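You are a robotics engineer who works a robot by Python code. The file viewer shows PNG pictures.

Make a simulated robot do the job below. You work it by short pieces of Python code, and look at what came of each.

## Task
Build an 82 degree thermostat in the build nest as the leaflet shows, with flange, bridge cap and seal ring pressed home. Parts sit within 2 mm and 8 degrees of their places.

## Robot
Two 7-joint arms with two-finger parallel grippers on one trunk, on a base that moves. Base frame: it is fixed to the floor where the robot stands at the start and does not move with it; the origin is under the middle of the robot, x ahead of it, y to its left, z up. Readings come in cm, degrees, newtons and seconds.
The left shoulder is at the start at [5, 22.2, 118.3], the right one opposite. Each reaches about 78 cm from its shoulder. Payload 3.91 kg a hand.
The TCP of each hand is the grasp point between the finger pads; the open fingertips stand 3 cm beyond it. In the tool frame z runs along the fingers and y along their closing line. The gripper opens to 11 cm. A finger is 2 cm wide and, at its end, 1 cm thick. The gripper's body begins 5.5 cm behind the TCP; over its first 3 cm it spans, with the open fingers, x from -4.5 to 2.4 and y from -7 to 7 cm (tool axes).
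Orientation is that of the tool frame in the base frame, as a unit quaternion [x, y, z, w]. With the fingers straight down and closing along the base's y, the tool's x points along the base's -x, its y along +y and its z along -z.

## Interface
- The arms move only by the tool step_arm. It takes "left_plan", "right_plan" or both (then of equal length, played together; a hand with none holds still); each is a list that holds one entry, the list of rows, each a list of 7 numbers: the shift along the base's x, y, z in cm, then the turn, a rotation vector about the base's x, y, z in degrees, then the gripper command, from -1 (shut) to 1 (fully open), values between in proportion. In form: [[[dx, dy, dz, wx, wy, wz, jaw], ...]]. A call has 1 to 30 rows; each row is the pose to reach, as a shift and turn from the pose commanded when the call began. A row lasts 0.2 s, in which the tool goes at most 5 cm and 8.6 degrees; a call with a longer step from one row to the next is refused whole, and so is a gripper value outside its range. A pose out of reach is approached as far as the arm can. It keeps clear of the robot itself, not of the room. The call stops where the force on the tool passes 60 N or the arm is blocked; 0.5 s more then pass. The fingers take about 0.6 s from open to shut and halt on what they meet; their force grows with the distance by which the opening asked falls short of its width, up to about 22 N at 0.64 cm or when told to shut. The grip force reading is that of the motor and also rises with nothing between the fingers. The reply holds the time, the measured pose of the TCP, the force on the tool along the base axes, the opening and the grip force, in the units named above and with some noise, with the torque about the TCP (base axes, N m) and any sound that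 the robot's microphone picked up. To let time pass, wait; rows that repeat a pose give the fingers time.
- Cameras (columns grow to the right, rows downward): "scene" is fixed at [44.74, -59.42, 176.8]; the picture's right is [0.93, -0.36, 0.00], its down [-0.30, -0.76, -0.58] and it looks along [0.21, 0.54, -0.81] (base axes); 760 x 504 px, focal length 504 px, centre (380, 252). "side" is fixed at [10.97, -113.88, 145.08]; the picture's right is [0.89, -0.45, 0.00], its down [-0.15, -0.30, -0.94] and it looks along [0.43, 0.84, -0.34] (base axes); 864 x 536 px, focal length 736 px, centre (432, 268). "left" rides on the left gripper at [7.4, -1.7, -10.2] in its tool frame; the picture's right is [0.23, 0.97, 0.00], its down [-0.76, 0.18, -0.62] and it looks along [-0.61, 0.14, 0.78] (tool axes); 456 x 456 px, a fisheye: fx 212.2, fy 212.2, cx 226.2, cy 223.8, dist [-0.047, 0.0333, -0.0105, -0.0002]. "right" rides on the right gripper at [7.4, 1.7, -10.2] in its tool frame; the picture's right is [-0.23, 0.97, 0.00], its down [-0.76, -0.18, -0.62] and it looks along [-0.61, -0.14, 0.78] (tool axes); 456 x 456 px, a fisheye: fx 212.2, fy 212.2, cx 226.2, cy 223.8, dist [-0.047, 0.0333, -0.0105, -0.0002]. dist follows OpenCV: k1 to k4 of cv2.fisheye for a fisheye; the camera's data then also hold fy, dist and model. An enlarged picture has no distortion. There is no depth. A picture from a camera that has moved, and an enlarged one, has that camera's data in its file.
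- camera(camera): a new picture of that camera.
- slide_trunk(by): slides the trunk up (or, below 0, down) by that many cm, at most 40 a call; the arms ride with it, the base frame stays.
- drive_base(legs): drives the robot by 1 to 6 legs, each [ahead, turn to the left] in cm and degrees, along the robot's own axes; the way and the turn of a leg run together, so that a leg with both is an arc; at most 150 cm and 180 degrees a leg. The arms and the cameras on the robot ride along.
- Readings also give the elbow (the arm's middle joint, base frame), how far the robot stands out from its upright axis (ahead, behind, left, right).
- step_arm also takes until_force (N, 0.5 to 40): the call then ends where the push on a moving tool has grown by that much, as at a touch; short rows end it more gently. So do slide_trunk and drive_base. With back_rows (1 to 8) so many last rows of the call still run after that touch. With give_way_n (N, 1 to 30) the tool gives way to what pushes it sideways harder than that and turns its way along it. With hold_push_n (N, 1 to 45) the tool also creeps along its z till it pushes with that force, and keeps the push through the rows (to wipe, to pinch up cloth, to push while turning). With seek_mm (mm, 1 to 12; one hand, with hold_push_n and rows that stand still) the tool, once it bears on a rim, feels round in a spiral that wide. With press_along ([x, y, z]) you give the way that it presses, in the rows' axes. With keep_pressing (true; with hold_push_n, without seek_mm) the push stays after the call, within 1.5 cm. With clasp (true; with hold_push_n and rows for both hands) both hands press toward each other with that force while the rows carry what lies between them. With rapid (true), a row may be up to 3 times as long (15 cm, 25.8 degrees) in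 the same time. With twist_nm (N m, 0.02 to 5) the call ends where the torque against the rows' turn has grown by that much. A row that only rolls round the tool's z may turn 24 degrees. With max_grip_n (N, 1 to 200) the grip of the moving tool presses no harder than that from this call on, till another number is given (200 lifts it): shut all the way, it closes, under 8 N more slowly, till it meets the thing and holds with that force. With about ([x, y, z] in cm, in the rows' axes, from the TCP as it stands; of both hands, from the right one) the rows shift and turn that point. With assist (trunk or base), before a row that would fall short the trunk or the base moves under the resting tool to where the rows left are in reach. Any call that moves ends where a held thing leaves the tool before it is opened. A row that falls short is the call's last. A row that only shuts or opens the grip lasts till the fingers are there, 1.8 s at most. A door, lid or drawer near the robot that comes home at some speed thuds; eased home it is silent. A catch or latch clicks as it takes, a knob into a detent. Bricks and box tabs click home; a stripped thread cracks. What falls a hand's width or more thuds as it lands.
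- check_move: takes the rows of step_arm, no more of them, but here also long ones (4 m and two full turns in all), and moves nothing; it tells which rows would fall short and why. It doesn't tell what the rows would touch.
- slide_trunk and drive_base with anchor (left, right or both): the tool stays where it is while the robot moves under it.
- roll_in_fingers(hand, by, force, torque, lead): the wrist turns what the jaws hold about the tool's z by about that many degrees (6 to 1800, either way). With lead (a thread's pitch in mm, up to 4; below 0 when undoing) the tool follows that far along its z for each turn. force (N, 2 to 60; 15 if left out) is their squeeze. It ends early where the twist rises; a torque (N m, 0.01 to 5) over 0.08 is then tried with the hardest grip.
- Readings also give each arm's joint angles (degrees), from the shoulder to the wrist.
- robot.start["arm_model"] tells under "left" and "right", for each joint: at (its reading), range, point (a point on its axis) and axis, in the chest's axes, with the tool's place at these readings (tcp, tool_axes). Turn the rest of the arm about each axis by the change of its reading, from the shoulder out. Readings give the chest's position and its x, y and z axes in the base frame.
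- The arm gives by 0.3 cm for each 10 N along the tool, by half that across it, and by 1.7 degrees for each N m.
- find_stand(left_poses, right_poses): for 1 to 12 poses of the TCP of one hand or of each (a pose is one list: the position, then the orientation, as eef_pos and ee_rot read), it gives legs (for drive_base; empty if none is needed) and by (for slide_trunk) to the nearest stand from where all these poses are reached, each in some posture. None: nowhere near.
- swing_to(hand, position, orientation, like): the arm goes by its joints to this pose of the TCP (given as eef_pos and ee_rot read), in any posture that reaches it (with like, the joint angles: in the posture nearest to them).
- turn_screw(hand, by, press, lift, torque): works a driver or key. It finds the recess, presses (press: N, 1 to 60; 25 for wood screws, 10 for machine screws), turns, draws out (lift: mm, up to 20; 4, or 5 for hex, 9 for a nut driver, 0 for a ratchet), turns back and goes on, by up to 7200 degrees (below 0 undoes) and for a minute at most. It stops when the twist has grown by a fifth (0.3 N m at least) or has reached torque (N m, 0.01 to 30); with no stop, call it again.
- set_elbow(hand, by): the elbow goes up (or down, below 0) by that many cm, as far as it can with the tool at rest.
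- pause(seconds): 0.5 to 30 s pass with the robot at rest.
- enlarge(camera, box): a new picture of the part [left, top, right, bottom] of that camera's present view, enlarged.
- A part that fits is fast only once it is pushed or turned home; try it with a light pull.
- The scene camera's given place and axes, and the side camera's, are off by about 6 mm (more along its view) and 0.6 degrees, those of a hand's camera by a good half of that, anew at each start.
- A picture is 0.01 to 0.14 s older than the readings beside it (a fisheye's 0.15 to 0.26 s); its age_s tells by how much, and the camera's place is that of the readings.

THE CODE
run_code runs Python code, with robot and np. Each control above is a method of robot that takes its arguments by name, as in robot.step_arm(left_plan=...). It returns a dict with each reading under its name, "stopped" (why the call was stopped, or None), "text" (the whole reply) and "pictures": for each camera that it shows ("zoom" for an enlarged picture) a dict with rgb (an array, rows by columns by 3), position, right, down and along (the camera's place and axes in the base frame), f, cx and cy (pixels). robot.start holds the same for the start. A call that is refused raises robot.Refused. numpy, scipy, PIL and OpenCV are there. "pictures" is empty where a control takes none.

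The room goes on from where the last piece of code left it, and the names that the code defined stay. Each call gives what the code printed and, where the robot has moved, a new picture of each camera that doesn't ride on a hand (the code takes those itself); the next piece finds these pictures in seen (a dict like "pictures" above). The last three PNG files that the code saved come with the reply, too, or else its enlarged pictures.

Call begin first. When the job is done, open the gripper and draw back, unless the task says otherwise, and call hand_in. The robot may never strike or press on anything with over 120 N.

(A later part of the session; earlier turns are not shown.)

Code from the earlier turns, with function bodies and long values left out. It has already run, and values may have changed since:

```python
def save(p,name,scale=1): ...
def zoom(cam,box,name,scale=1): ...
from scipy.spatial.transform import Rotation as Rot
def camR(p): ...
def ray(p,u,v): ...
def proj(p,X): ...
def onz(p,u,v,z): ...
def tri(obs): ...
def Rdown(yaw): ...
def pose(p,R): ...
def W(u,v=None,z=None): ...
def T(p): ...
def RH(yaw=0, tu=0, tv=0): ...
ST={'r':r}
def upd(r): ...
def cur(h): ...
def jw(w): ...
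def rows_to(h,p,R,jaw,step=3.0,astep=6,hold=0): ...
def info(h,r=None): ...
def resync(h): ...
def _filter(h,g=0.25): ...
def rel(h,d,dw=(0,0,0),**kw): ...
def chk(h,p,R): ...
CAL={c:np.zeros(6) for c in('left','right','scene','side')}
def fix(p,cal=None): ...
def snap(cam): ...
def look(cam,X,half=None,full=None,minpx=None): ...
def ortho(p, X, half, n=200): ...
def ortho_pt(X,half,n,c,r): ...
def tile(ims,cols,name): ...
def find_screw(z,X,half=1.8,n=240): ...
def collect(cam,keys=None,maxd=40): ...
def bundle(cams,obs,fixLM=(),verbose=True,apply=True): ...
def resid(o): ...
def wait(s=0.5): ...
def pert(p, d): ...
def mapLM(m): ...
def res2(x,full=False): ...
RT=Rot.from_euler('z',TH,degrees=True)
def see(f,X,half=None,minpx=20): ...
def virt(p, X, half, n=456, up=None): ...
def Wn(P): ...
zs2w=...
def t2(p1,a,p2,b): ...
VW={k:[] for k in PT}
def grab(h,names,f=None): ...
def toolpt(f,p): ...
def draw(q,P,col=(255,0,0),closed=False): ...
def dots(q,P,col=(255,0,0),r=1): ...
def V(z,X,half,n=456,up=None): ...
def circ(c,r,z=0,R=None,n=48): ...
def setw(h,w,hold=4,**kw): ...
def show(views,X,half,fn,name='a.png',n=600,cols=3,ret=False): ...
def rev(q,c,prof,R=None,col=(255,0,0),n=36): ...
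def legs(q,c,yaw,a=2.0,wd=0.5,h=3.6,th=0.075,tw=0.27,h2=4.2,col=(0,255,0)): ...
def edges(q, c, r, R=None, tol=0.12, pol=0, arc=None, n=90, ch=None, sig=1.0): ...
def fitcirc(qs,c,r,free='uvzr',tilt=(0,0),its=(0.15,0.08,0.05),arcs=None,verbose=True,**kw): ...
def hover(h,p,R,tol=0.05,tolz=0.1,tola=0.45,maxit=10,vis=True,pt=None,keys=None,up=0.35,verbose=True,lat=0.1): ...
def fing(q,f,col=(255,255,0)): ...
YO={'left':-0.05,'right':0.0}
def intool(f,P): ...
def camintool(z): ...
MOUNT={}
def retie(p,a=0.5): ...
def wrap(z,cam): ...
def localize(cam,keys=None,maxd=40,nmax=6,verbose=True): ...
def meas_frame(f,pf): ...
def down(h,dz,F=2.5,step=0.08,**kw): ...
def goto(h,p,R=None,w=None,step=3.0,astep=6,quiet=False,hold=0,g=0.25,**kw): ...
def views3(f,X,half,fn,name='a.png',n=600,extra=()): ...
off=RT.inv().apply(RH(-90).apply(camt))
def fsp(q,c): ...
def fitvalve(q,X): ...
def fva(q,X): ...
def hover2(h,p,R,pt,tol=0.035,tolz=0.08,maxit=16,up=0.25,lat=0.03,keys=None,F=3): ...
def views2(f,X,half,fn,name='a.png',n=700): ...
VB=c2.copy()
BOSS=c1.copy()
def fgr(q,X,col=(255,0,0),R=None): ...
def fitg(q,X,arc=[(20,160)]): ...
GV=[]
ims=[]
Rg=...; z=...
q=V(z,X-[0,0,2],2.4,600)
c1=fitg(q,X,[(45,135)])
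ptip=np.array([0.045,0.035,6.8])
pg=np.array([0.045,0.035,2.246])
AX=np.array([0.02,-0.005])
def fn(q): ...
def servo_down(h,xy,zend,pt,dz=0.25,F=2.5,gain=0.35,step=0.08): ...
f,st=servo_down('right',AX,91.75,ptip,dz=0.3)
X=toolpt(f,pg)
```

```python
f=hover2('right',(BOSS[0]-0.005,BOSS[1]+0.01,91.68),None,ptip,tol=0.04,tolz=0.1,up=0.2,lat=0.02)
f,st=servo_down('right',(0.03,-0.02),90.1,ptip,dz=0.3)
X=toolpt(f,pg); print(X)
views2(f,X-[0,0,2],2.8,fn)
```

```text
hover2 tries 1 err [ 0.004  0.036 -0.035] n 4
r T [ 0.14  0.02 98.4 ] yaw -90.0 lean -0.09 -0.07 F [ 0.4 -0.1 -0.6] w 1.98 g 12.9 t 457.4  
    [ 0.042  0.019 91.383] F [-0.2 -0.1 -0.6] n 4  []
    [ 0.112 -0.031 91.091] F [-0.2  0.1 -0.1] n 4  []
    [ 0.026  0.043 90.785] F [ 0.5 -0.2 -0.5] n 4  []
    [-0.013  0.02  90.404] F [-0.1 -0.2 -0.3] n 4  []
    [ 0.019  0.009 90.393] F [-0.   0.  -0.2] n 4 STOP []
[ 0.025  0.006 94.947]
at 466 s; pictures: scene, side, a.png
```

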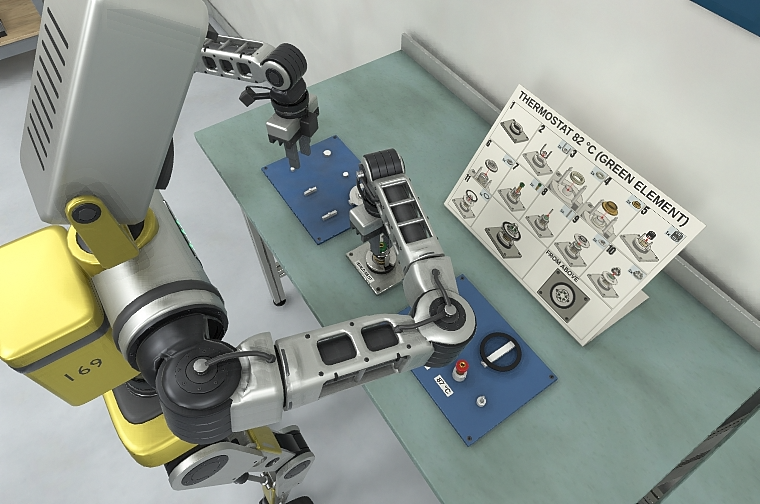

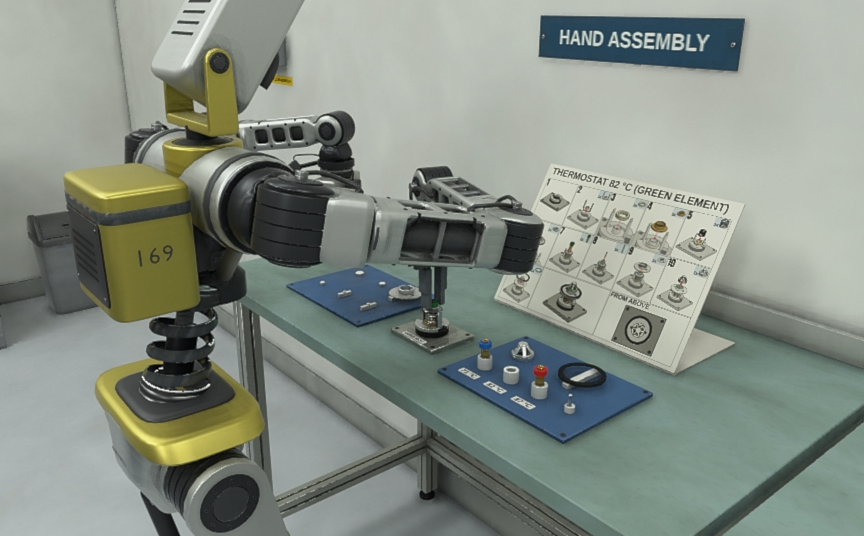

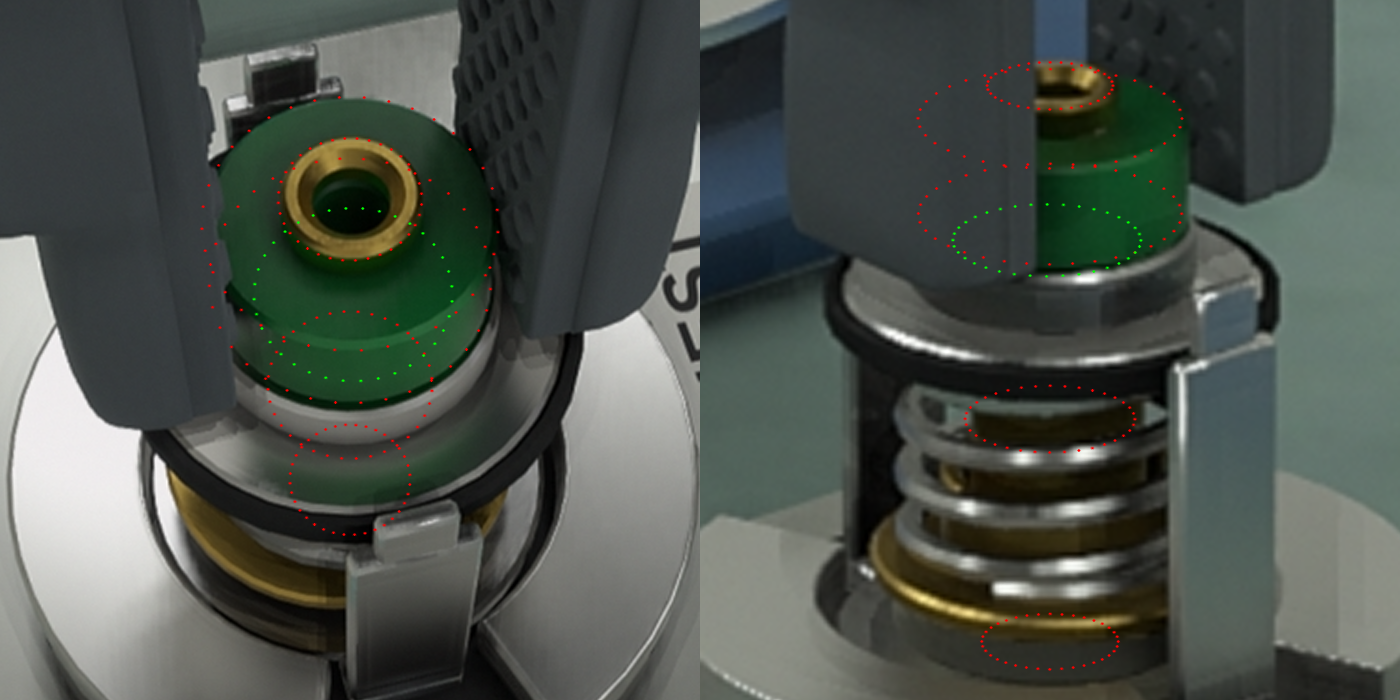

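```python
setw('right',3.0,hold=5)
rel('right',(0,0,3),step=0.7)
f=localize('right'); za=see(f,(0,0,94.8),2.6)
camtR=MOUNT['right'][0]+MOUNT['right'][1].apply(CAL['right'][:3]); offR=RT.inv().apply(RH(-90).apply(camtR)); print(offR)
goto('right',(-offR[0],-offR[1],100.5),RH(-90))
f=localize('right'); z=see(f,(0,0,94.8),2.6); z2=see(f,(0,0,95),1.0); q=V(z,(0,0,94.8),2.4,600,up=[1,0,0]); qa=V(za,(0,0,94.8),2.4,600); qs_=V(look('side',(0,0,94)),(0,0,94),2.6,600)
EC,r1,t1=fitcirc([q,qa],(0.02,0,94.93),1.05,free='uvz',pol=-1,ch=[-0.5,1,-0.7],its=(0.1,0.06,0.04),arcs=[None,[(10,170)]])
HC,rh,_=fitcirc([q],(EC[0],EC[1],95.1),0.27,free='uvr',pol=1,ch=[1,0.5,0],its=(0.06,0.04))
legs(q,[BOSS[0],BOSS[1],90.26],0,a=2.06,h=3.4,h2=3.9); rev(qs_,EC,[(1.05,0),(0.5,0.28)])
tile([q['vis'],qa['vis'],qs_['vis']],3,'a.png')
PC=np.array([-2,-34,88.88])
def fp(q): rev(q,PC,[(0.225,2.6),(0.12,2.72),(0.75,1.1)],n=20)
show(VW['pin']+[zs2w],PC+[0,0,1.5],1.8,fp,'b.png')
```

```text
r T [ 0.02 -0.01 97.07] yaw -90.0 lean -0.09 -0.07 F [-0.1  0.3 -0.1] w 3.0 g 0.1 t 467.7  
r T [-0.01 -0.04 99.98] yaw -90.0 lean -0.18 -0.14 F [-0.2 -0.6 -0.2] w 3.0 g 0.0 t 469.0  
loc right ['bn', 'an', 'cn', 'b2'] d [0.02 0.04 0.13] [-0.01 -0.01  0.01] res 0.005 true [ -0.02  -0.06 100.17]
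[1.806 7.06  9.582]
r T [ -1.74  -7.05 100.48] yaw -90.0 lean -0.18 -0.14 F [ 0.8 -0.1  0.9] w 3.0 g 0.1 t 470.6  
loc right ['cn', 'dn', 'an', 'b2'] d [-0.07  0.02 -0.01] [-0.01 -0.01  0.02] res 0.010 true [ -1.84  -7.05 100.46]
circle [ 0.063 -0.057 94.879] r 1.050 tilt 0.0 0.0 n 130 med 0.004
circle [ 0.054 -0.049 95.1  ] r 0.257 tilt 0.0 0.0 n 90 med 0.001
at 471 s; pictures: scene, side, a.png, b.png
```

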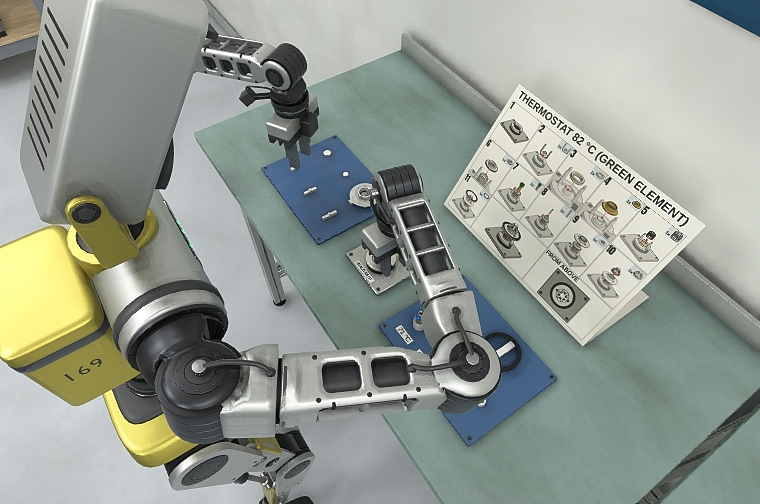

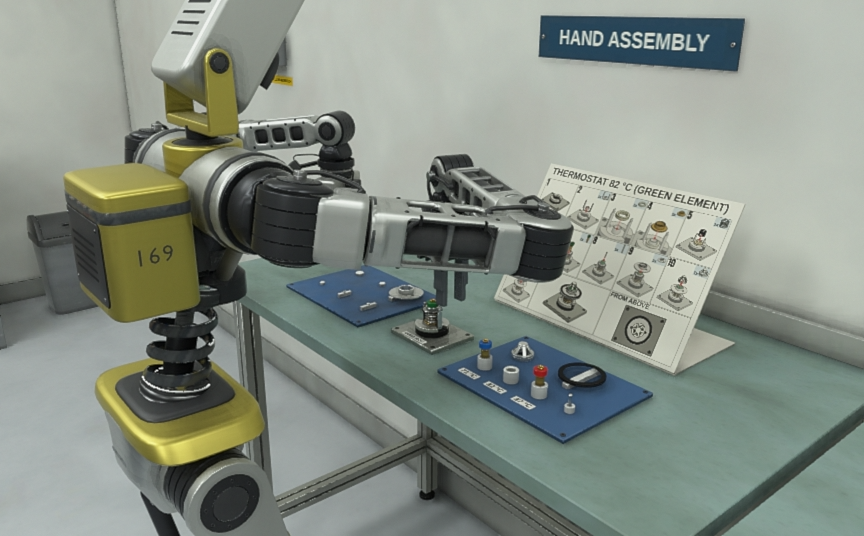

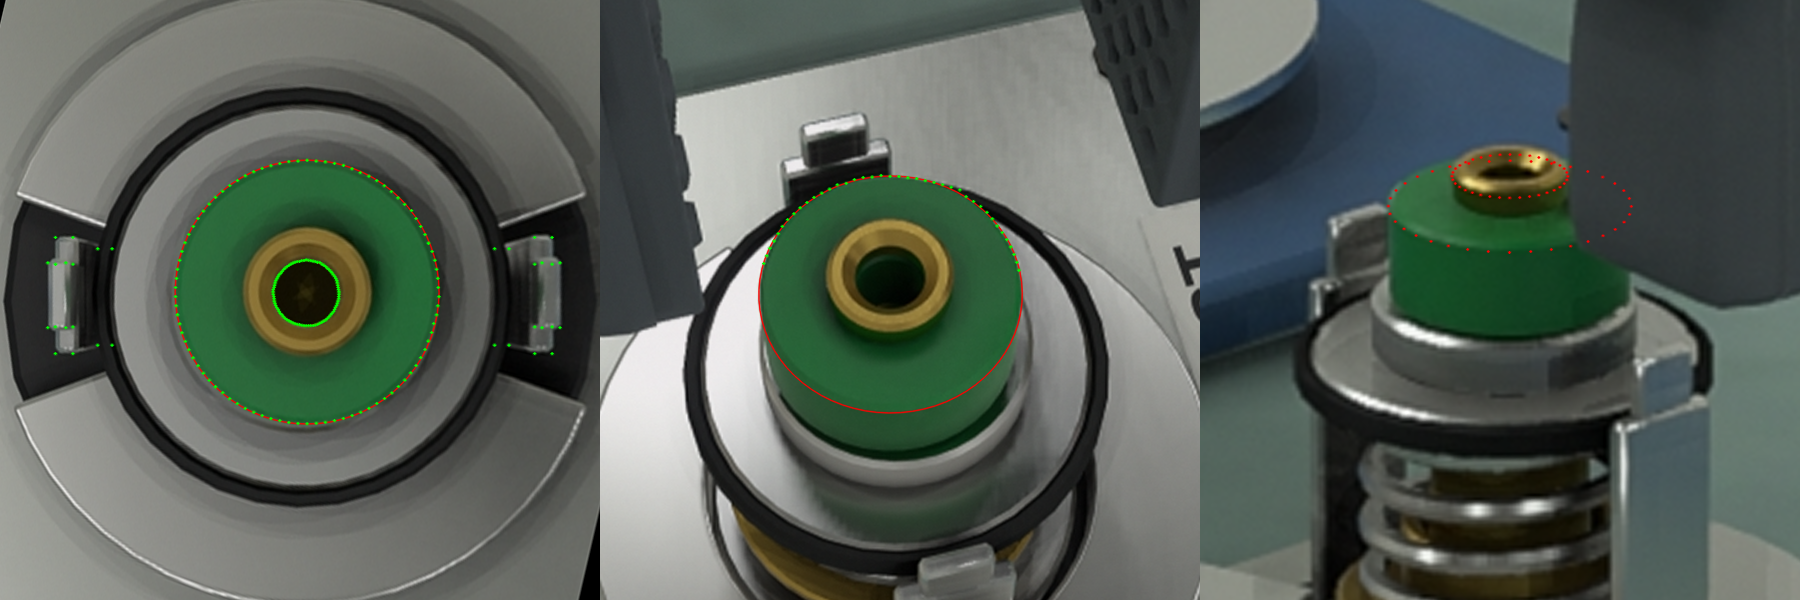

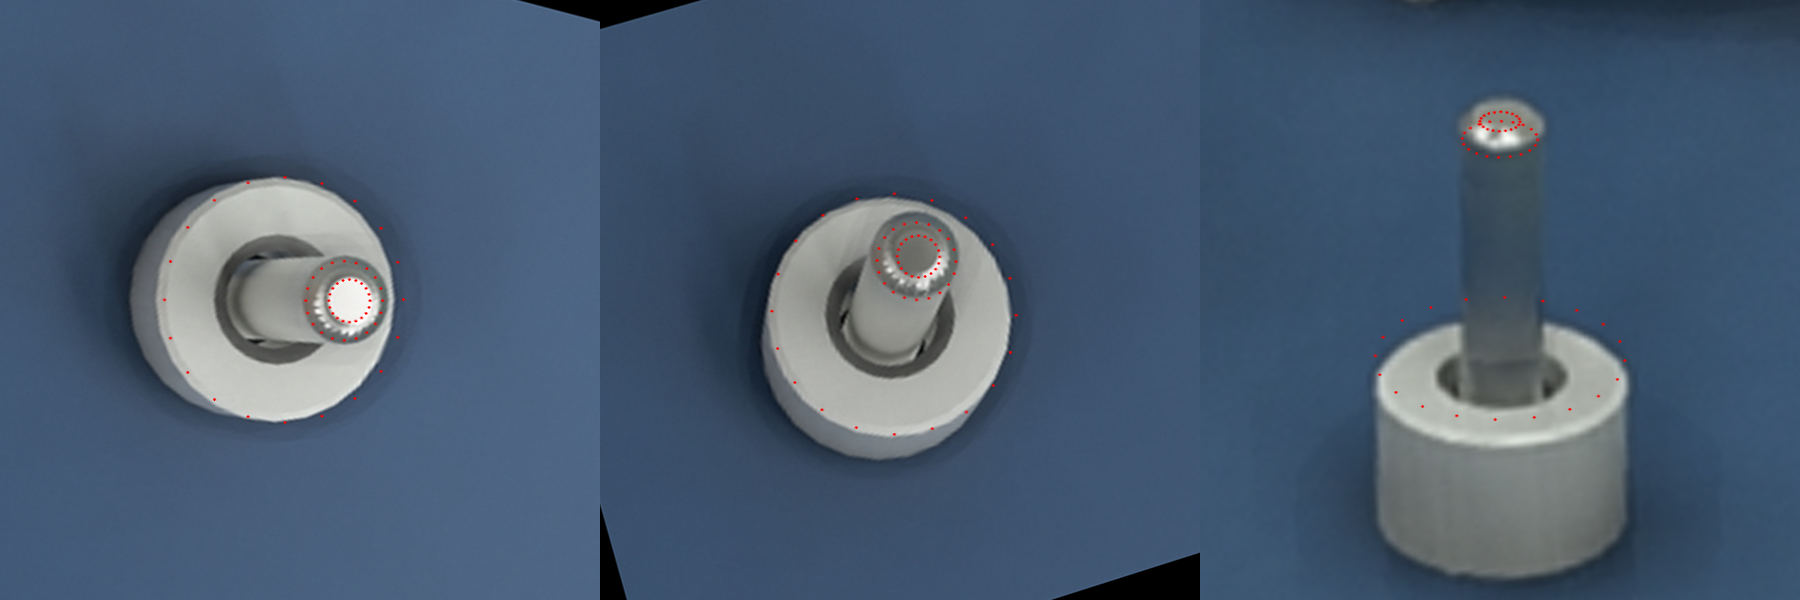

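```python
HC=np.array([0.057,-0.052,95.22])
goto('right',(-2,-34,100.5),RH(-90),w=1.6)
goto('right',(-2,-34,95.5),RH(-90),step=1)
PTOP=np.array([-2.0,-34.0,91.68])
f=hover('right',PTOP,RH(-90),pt=(0,YO['right'],2.05),tol=0.04,tolz=0.12,tola=0.3,maxit=20); print(f['n'])
def fpin(q,X,R=None,col=(255,0,0)): rev(q,X,[(0.25,-0.13),(0.13,0),(0.25,-2.7)],R=R,col=col,n=20)
z=see(f,PTOP-[0,0,1],1.8); q=V(z,PTOP-[0,0,1],1.6,600); fpin(q,PTOP); ims=[q['vis']]
setw('right',0,hold=6,max_grip_n=12)
f=localize('right'); z=see(f,PTOP-[0,0,1],1.8); q=V(z,PTOP-[0,0,1],1.6,600); fpin(q,PTOP); ims.append(q['vis']); pp=intool(f,PTOP); print(pp)
q=V(look('side',PTOP),PTOP-[0,0,1],2.4,600); fpin(q,PTOP); ims.append(q['vis']); tile(ims,3,'a.png')
```

```text
r T [ -1.9  -33.78 100.53] yaw -89.9 lean 0.00 0.00 F [-1.  -0.3 -0.2] w 1.56 g 0.3 t 473.3  
r T [ -1.94 -33.98  95.53] yaw -89.9 lean 0.00 0.00 F [-0.2  0.1 -0.2] w 1.56 g 0.0 t 474.8  
hover right tries 8 err [-0.025  0.002 -0.004] rot [0.   0.13 0.03] d [0.02 0.   0.04]
r T [ -2.06 -33.94  93.66] yaw -89.8 lean 0.00 0.00 F [-0.2  0.   0. ] w 1.56 g 0.1 t 489.2  
2
r T [ -2.06 -33.94  93.66] yaw -89.8 lean 0.00 0.00 F [-0.2 -0.1  0.1] w 0.39 g 11.9 t 491.2  
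loc right ['d2', 'c2'] d [ 0.02 -0.01  0.04] [ 0.   -0.01 -0.04] res 0.002 true [ -2.05 -34.    93.73]
[0.003 0.056 2.048]
at 492 s; pictures: scene, side, a.png
```

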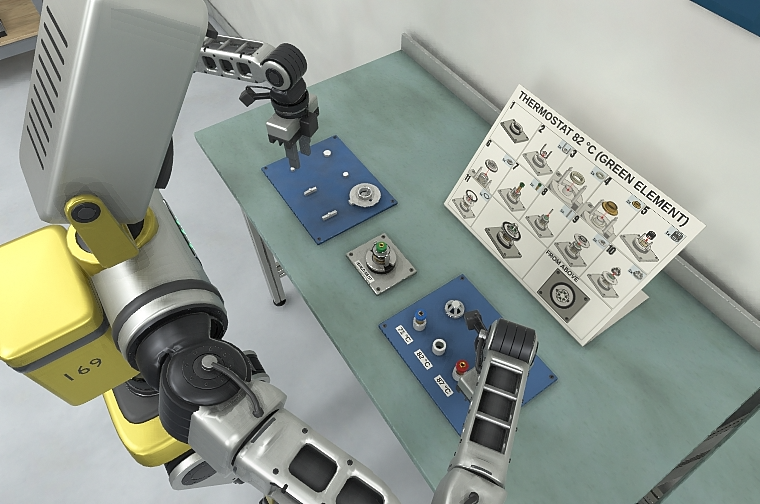

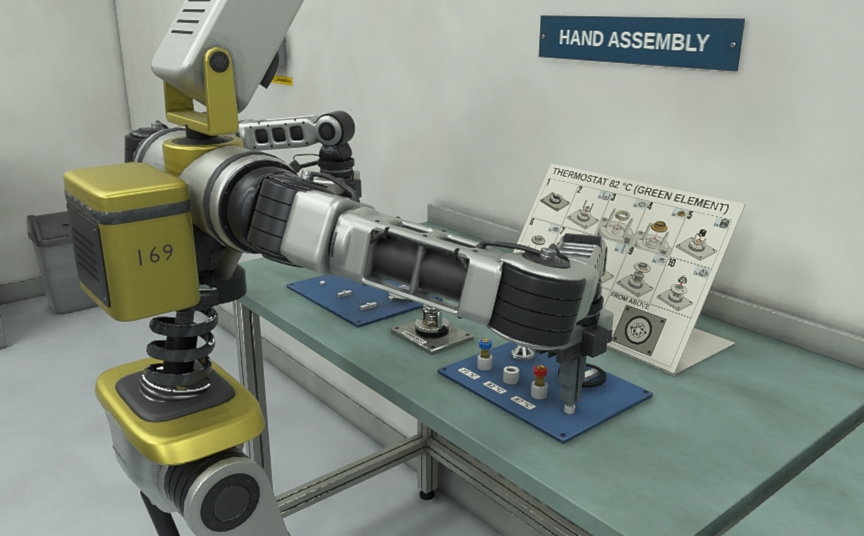

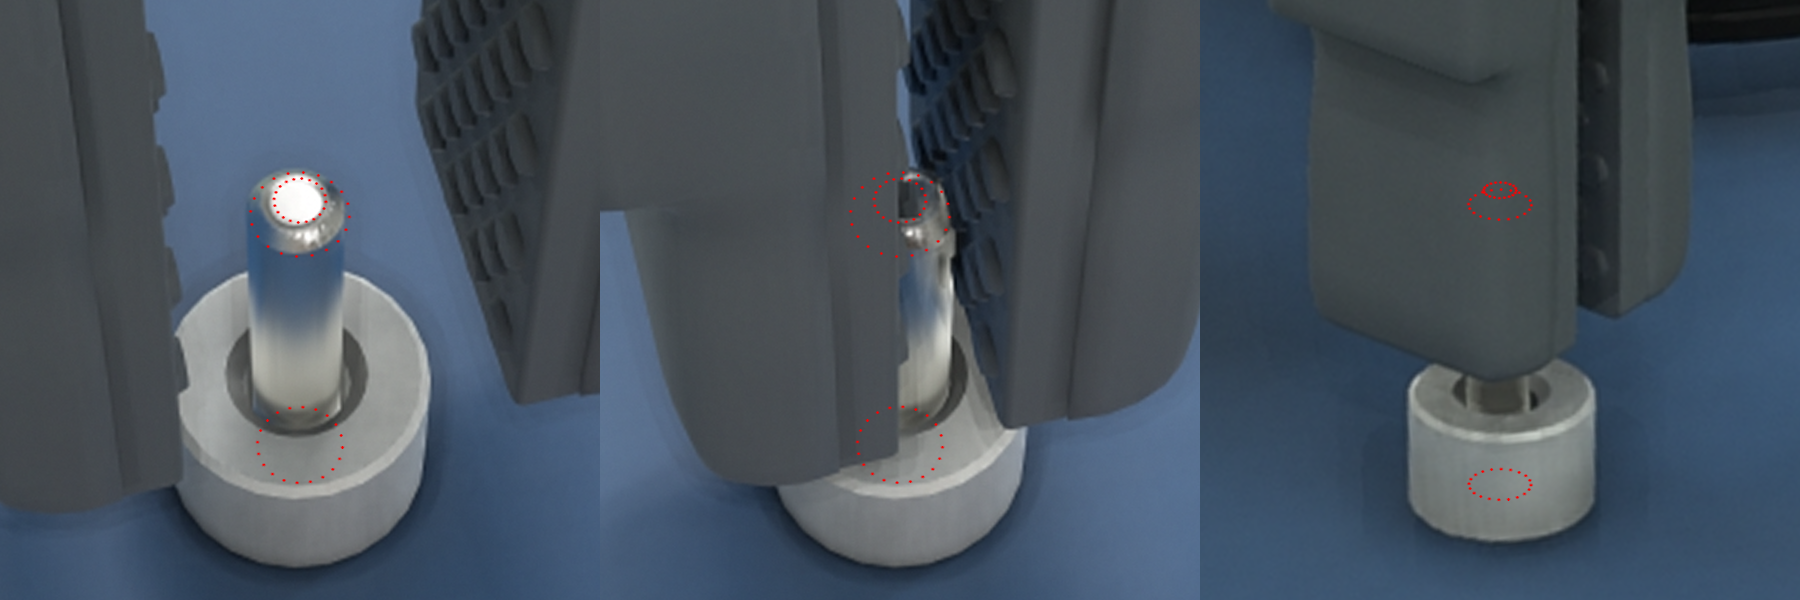

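```python
pp=np.array([0.003,0.032,2.048])
rel('right',(0,0,1.3),step=0.12,until_force=6)
goto('right',(-2,-34,101),RH(-90),step=1.2)
goto('right',(-1,-9,101),RH(-90),step=2.5)
GV=[]
for yaw in(-129,-39):
    goto('right',(-1,-9,98),RH(yaw),step=1.5)
    f=localize('right'); X=toolpt(f,pp); GV.append((f,see(f,X-[0,0,2],1.6),look('side',X-[0,0,2.2])))
ims=[]
for f,z,zs in GV:
    X=toolpt(f,pp); Rg=RT.inv()*f['true'][1]*Rot.from_quat([0,1,0,0])
    q=V(zs,X-[0,0,1.6],1.5,600); fpin(q,X,R=Rg); ims.append(q['vis'])
q=V(z,X-[0,0,1.6],1.5,600); fpin(q,X,R=Rg); ims.append(q['vis'])
tile(ims,3,'a.png')
```

```text
r T [ -1.95 -33.99  94.99] yaw -89.8 lean 0.00 0.00 F [ 0.1 -0.5 -0.8] w 0.37 g 12.2 t 494.3  
r T [ -1.81 -34.11 100.94] yaw -89.8 lean 0.00 0.00 F [-0.4  0.3  0. ] w 0.37 g 12.6 t 495.7  
r T [ -1.02  -8.95 100.99] yaw -90.0 lean 0.02 0.16 F [-0.6  0.2 -0.6] w 0.37 g 12.4 t 498.4  
r T [-1.02 -8.94 97.92] yaw -129.0 lean 0.25 -0.03 F [-0.5 -0.5 -0.2] w 0.37 g 12.0 t 500.2  
loc right ['cn', 'dn', 'b2', 'an'] d [ 0.03 -0.01  0.04] [-0.01 -0.01 -0.02] res 0.009 true [-1.04 -8.99 97.96]
r T [-1.07 -9.09 97.96] yaw -39.2 lean 0.26 -0.25 F [-0.1  0.3 -0.3] w 0.37 g 11.9 t 504.1  
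loc right ['dn', 'cn', 'a2', 'b2'] d [ 0.02  0.04 -0.01] [ 0.   -0.01 -0.04] res 0.005 true [-1.12 -9.07 97.97]
at 505 s; pictures: scene, side, a.png
```

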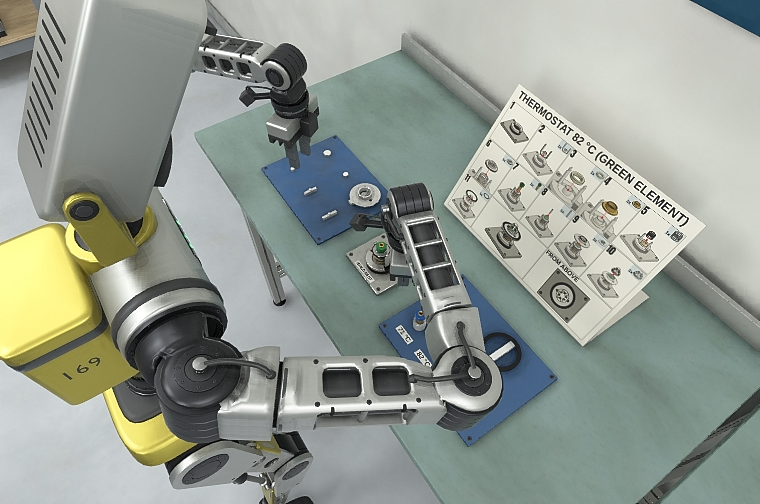

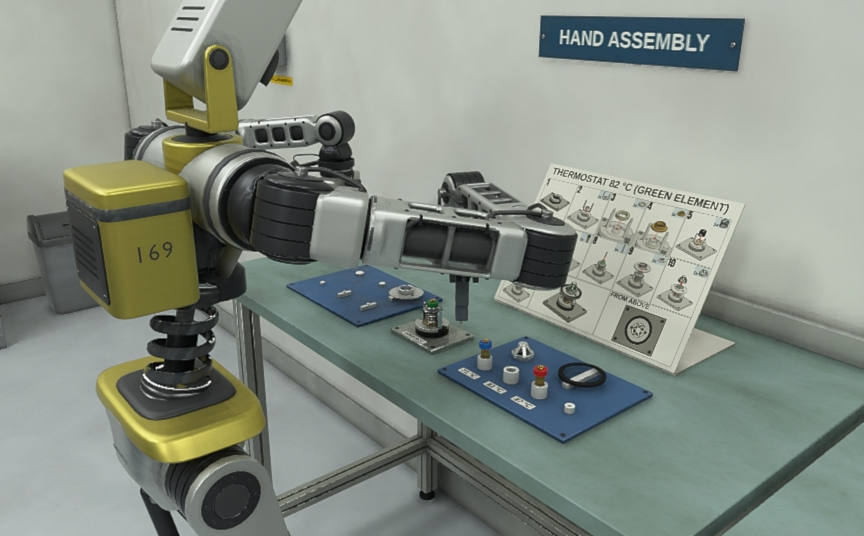

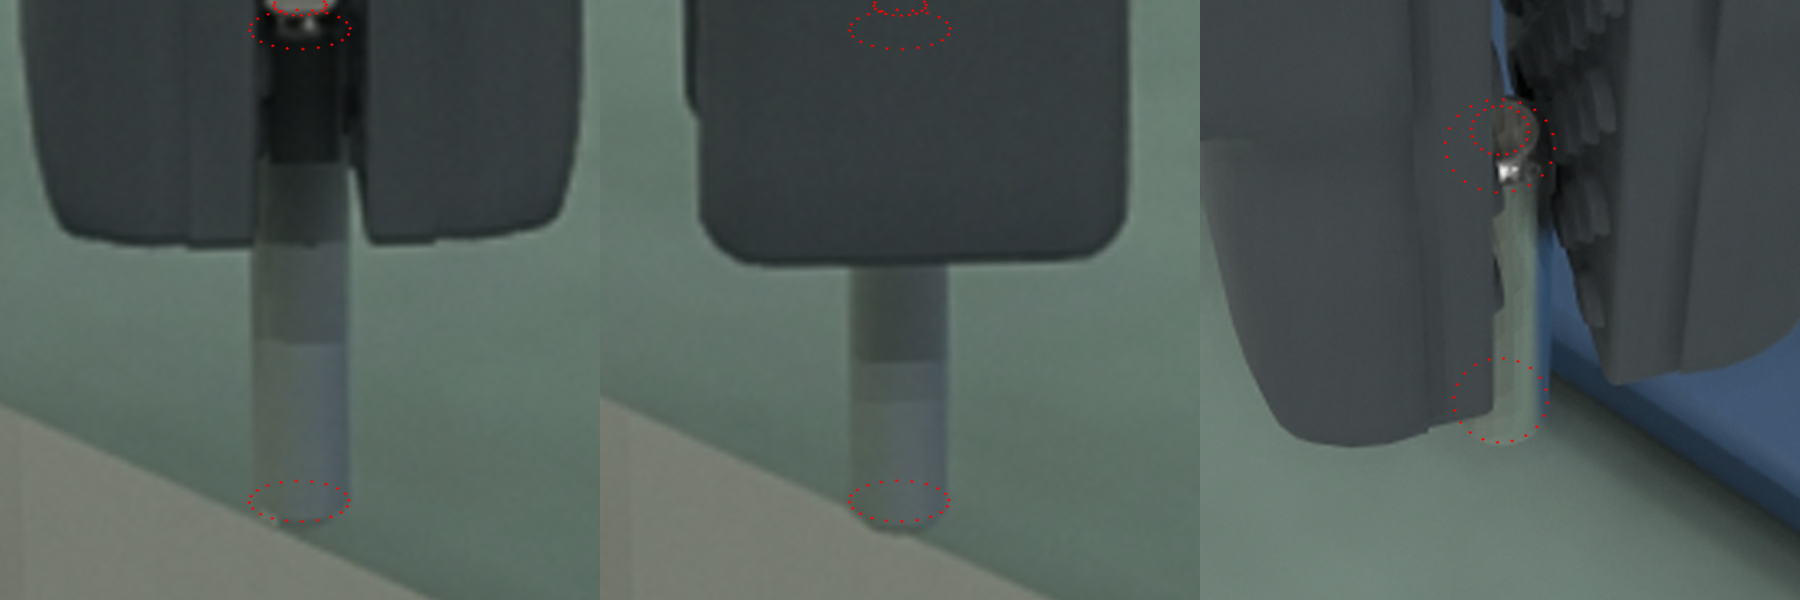

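```python
ptip=np.array([0.007,0.032,4.87])
goto('right',(-1,-9,101.5),RH(-90),step=1.5)
goto('right',(0,0,101.5),RH(-90),step=1.5)
f=hover('right',(HC[0],HC[1],95.9),RH(-90),pt=ptip,tol=0.1,tolz=0.15,tola=0.35,maxit=14)
f=hover2('right',(HC[0],HC[1],95.4),None,ptip,tol=0.03,tolz=0.08,maxit=20)
X=toolpt(f,pp)
def fn(q): fpin(q,X); rev(q,HC,[(0.39,0),(0.26,-0.13)],col=(0,255,0),n=20)
views2(f,HC+[0,0,0.3],1.6,fn)
```

```text
r T [ -0.96  -9.1  101.43] yaw -90.3 lean -0.02 -0.16 F [0.3 0.1 0.1] w 0.37 g 12.2 t 506.7  
r T [  0.06   0.05 101.51] yaw -90.1 lean 0.00 0.00 F [ 0.6  0.4 -0.7] w 0.37 g 12.7 t 508.4  
hover right tries 3 err [-0.042  0.041  0.064] rot [ 0.19 -0.   -0.1 ] d [-0.13 -0.02  0.08]
r T [  0.27   0.01 100.7 ] yaw -90.1 lean 0.07 -0.09 F [-0.5  0.2  0. ] w 0.37 g 11.6 t 513.4  
hover2 tries 2 err [-0.029 -0.002  0.013] n 4
r T [  0.05  -0.05 100.18] yaw -90.1 lean 0.07 -0.09 F [ 0.3  0.1 -0.2] w 0.37 g 12.2 t 517.6
at 518 s; pictures: scene, side, a.png
```

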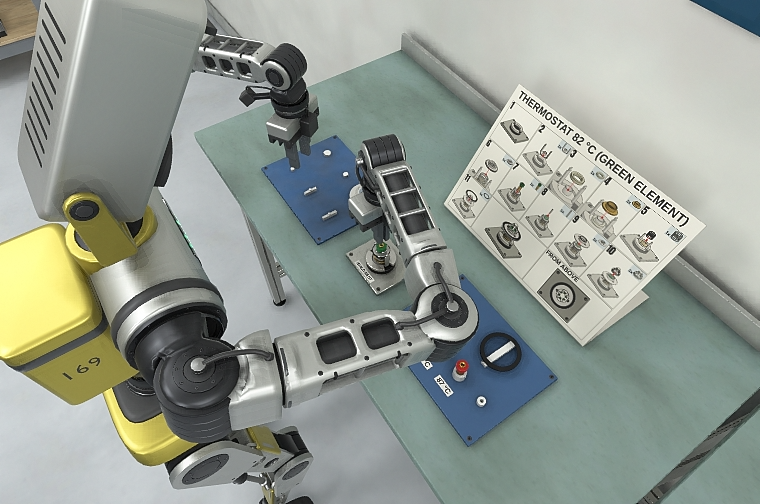

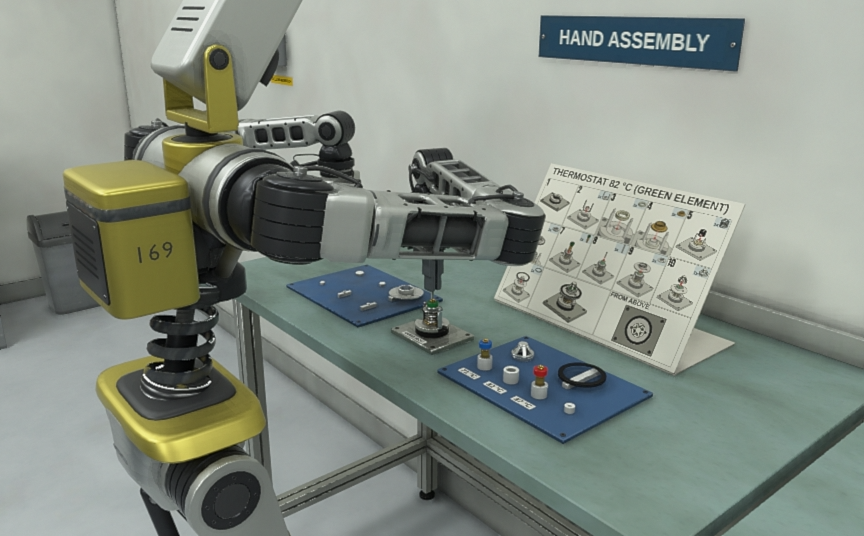

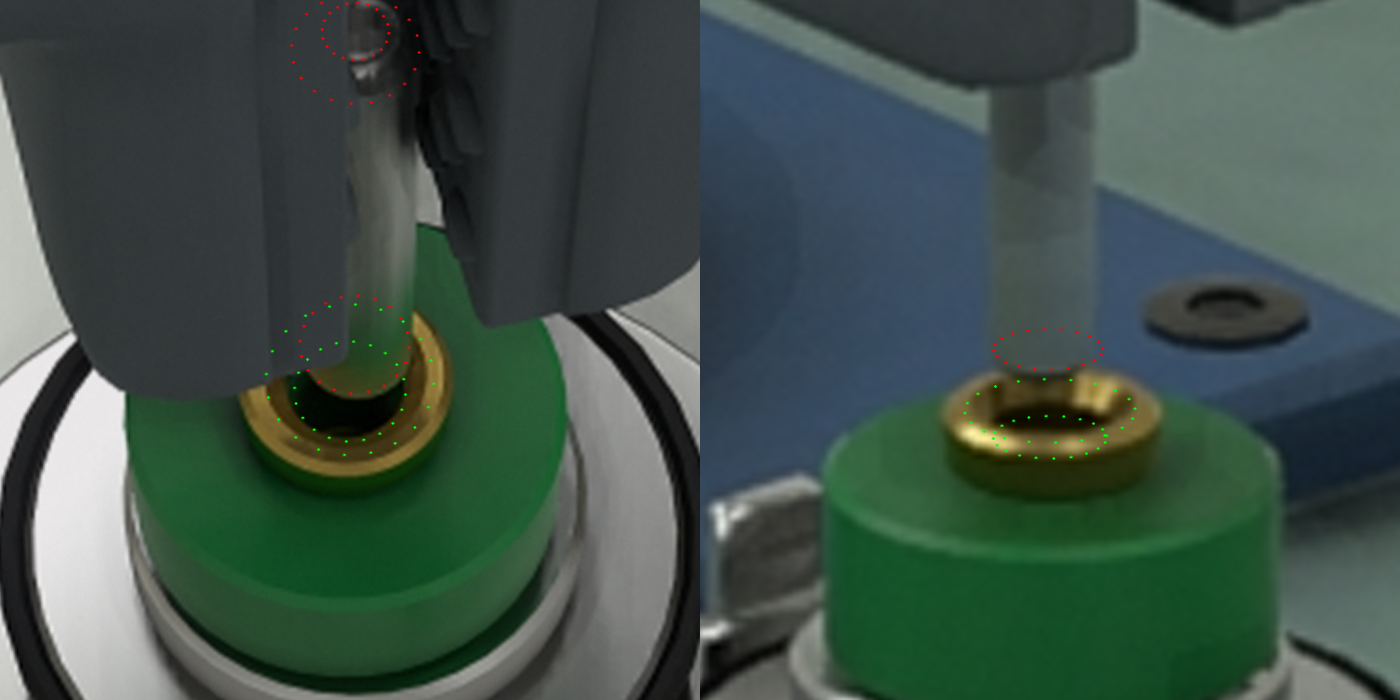

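```python
f,st=servo_down('right',(HC[0]+0.01,HC[1]-0.005),93.5,ptip,dz=0.25,F=2.2,step=0.06)
X=toolpt(f,pp); print(X)
views2(f,HC+[0,0,0.0],2.0,fn)
```

```text
[ 0.12  -0.123 95.099] F [ 0.1 -0.1 -0.1] n 4  []
    [ 0.029 -0.054 94.903] F [-0.   0.3  0.1] n 4  []
    [ 0.083  0.052 94.588] F [ 0.1 -0.   0.1] n 4  []
    [ 0.039 -0.037 94.379] F [ 0.1 -0.7  0.1] n 4  []
    [ 0.052 -0.035 94.183] F [-0.2 -0.1  0.1] n 4  []
    [ 0.129 -0.085 93.863] F [-0.2 -0.   0.2] n 4  []
    [ 0.023 -0.126 93.62 ] F [-0.   0.5  0.1] n 4  []
    [ 0.07  -0.034 93.623] F [ 0.5 -0.5  0.1] n 4 STOP []
[ 0.07  -0.046 96.445]
at 533 s; pictures: scene, side, a.png
```

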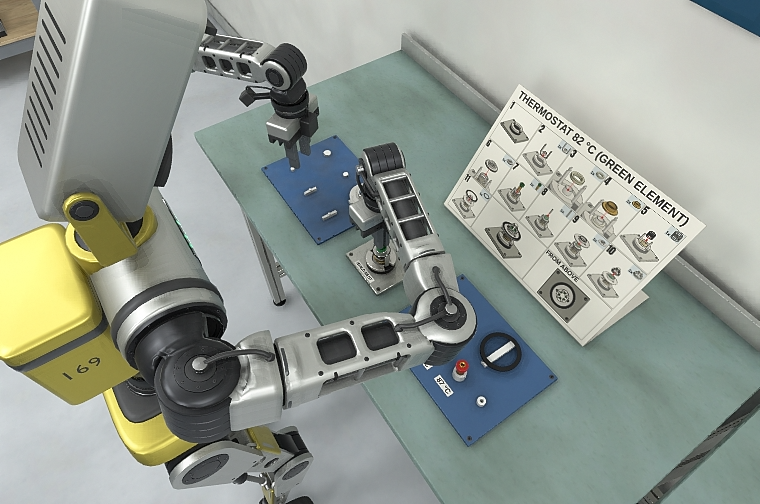

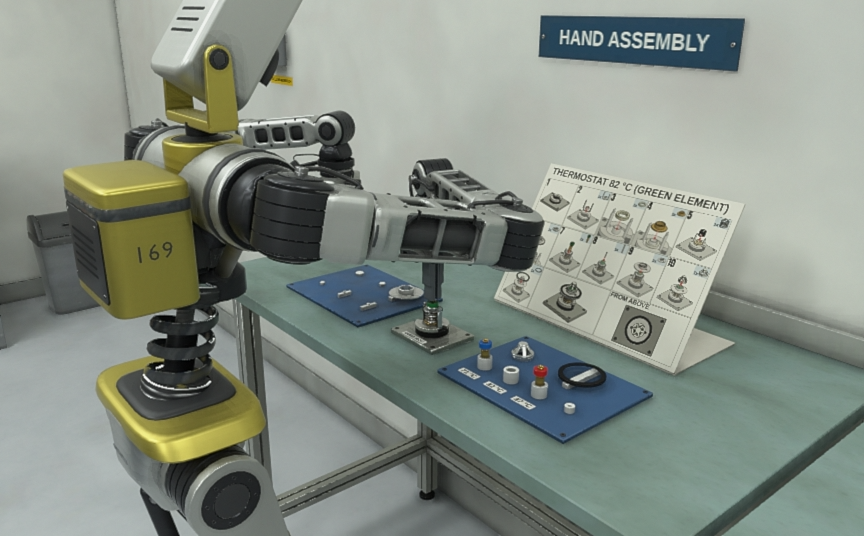

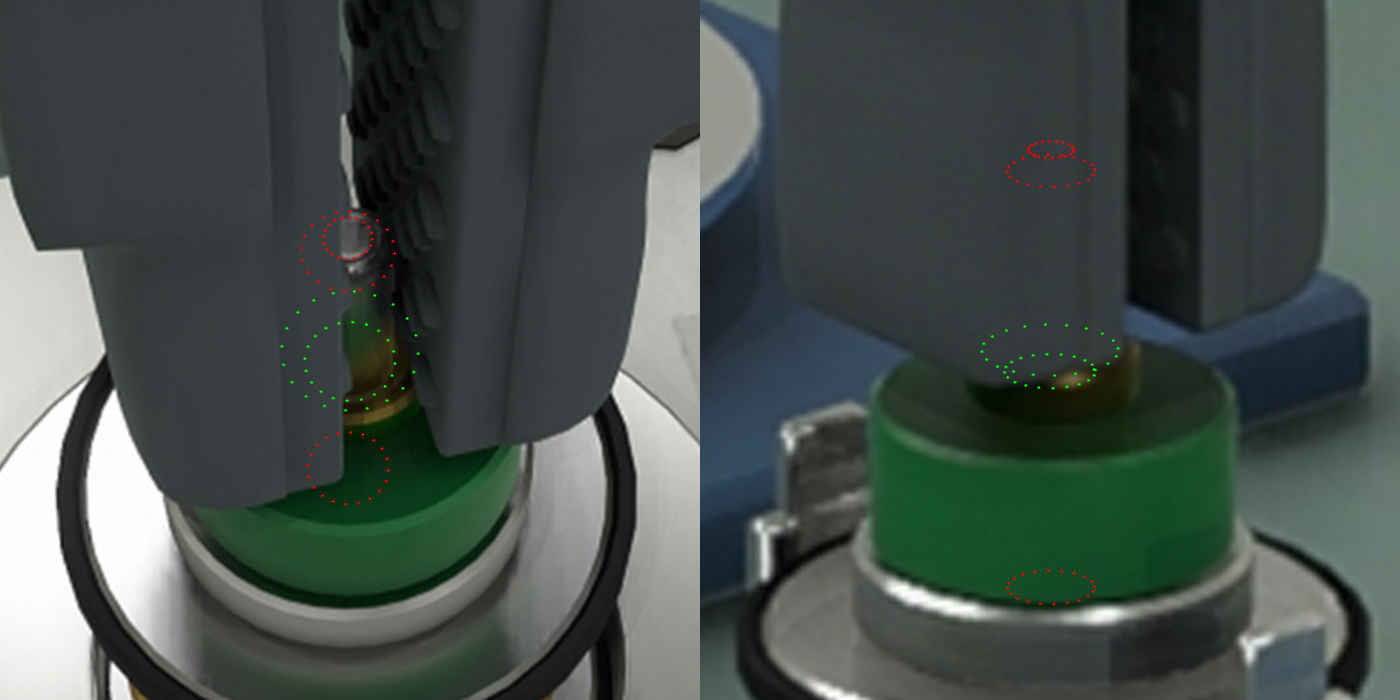

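```python
setw('right',2.0,hold=5)
rel('right',(0,0,3),step=0.7)
f=localize('right'); X=np.array([0.06,-0.05,96.44])
def fn(q): fpin(q,X)
views2(f,np.array([0,0,94.5]),3.0,fn)
goto('right',(-4,-12,106),RH(-60)); goto('right',(-10,-30,113),RH(0))
# leg tips from above and from the front
goto('left',(0,6,103),RH(-90),w=4.6)
goto('left',(-off[0],-off[1],101),RH(-90)); f=localize('left'); LV=[see(f,(0,0,94.1),2.8)]
goto('left',(0,0,101.5),RH(0)); f=localize('left'); LV.append(see(f,(0,0,94.1),2.8))
def fn(q): legs(q,[BOSS[0],BOSS[1],90.26],0,a=2.06,h=3.4,h2=3.9)
show(LV,(0,0,94.1),2.5,fn,'b.png',n=900,cols=2)
```

```text
r T [ 0.15  0.01 98.49] yaw -90.2 lean 0.29 0.38 F [-0.3 -0.1 -0. ] w 1.99 g 0.1 t 533.9  
r T [  0.19  -0.05 101.46] yaw -90.2 lean 0.29 0.38 F [ 0.1 -0.2 -0.9] w 1.99 g 0.0 t 535.2  
loc right ['bn', 'an', 'cn', 'b2'] d [-0.06 -0.01 -0.02] [-0.01 -0.   -0.04] res 0.004 true [  0.06  -0.07 101.39]
r T [ -3.85 -12.06 105.89] yaw -60.0 lean -0.34 0.11 F [ 0.4 -0.3  0.4] w 1.99 g 0.1 t 537.2  
r T [-10.19 -29.72 112.96] yaw -0.2 lean -0.14 -0.22 F [-0.1 -1.   0.3] w 1.99 g 0.1 t 539.8  
l T [  0.11   5.84 103.16] yaw -89.8 lean 0.05 -0.25 F [0.3 0.1 0.2] w 4.63 g 0.1 t 541.6  
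l T [  1.36  -7.82 101.17] yaw -89.8 lean 0.14 -0.18 F [-0.5  0.6  0.8] w 4.63 g 0.0 t 543.0  
loc left ['dn', 'cn', 'bn', 'a2', 'b2'] d [-0.   -0.08 -0.01] [-0.01  0.   -0.03] res 0.010 true [  1.29  -7.87 101.09]
l T [ -0.07   0.03 101.58] yaw 0.3 lean -0.47 -0.06 F [0.5 0.6 0. ] w 4.63 g 0.0 t 546.8  
loc left ['dn', 'an', 'a2', 'd1', 'b2'] d [-0.02 -0.11 -0.09] [-0.03 -0.02  0.11] res 0.013 true [ -0.14  -0.11 101.46]
at 547 s; pictures: scene, side, a.png, b.png
```

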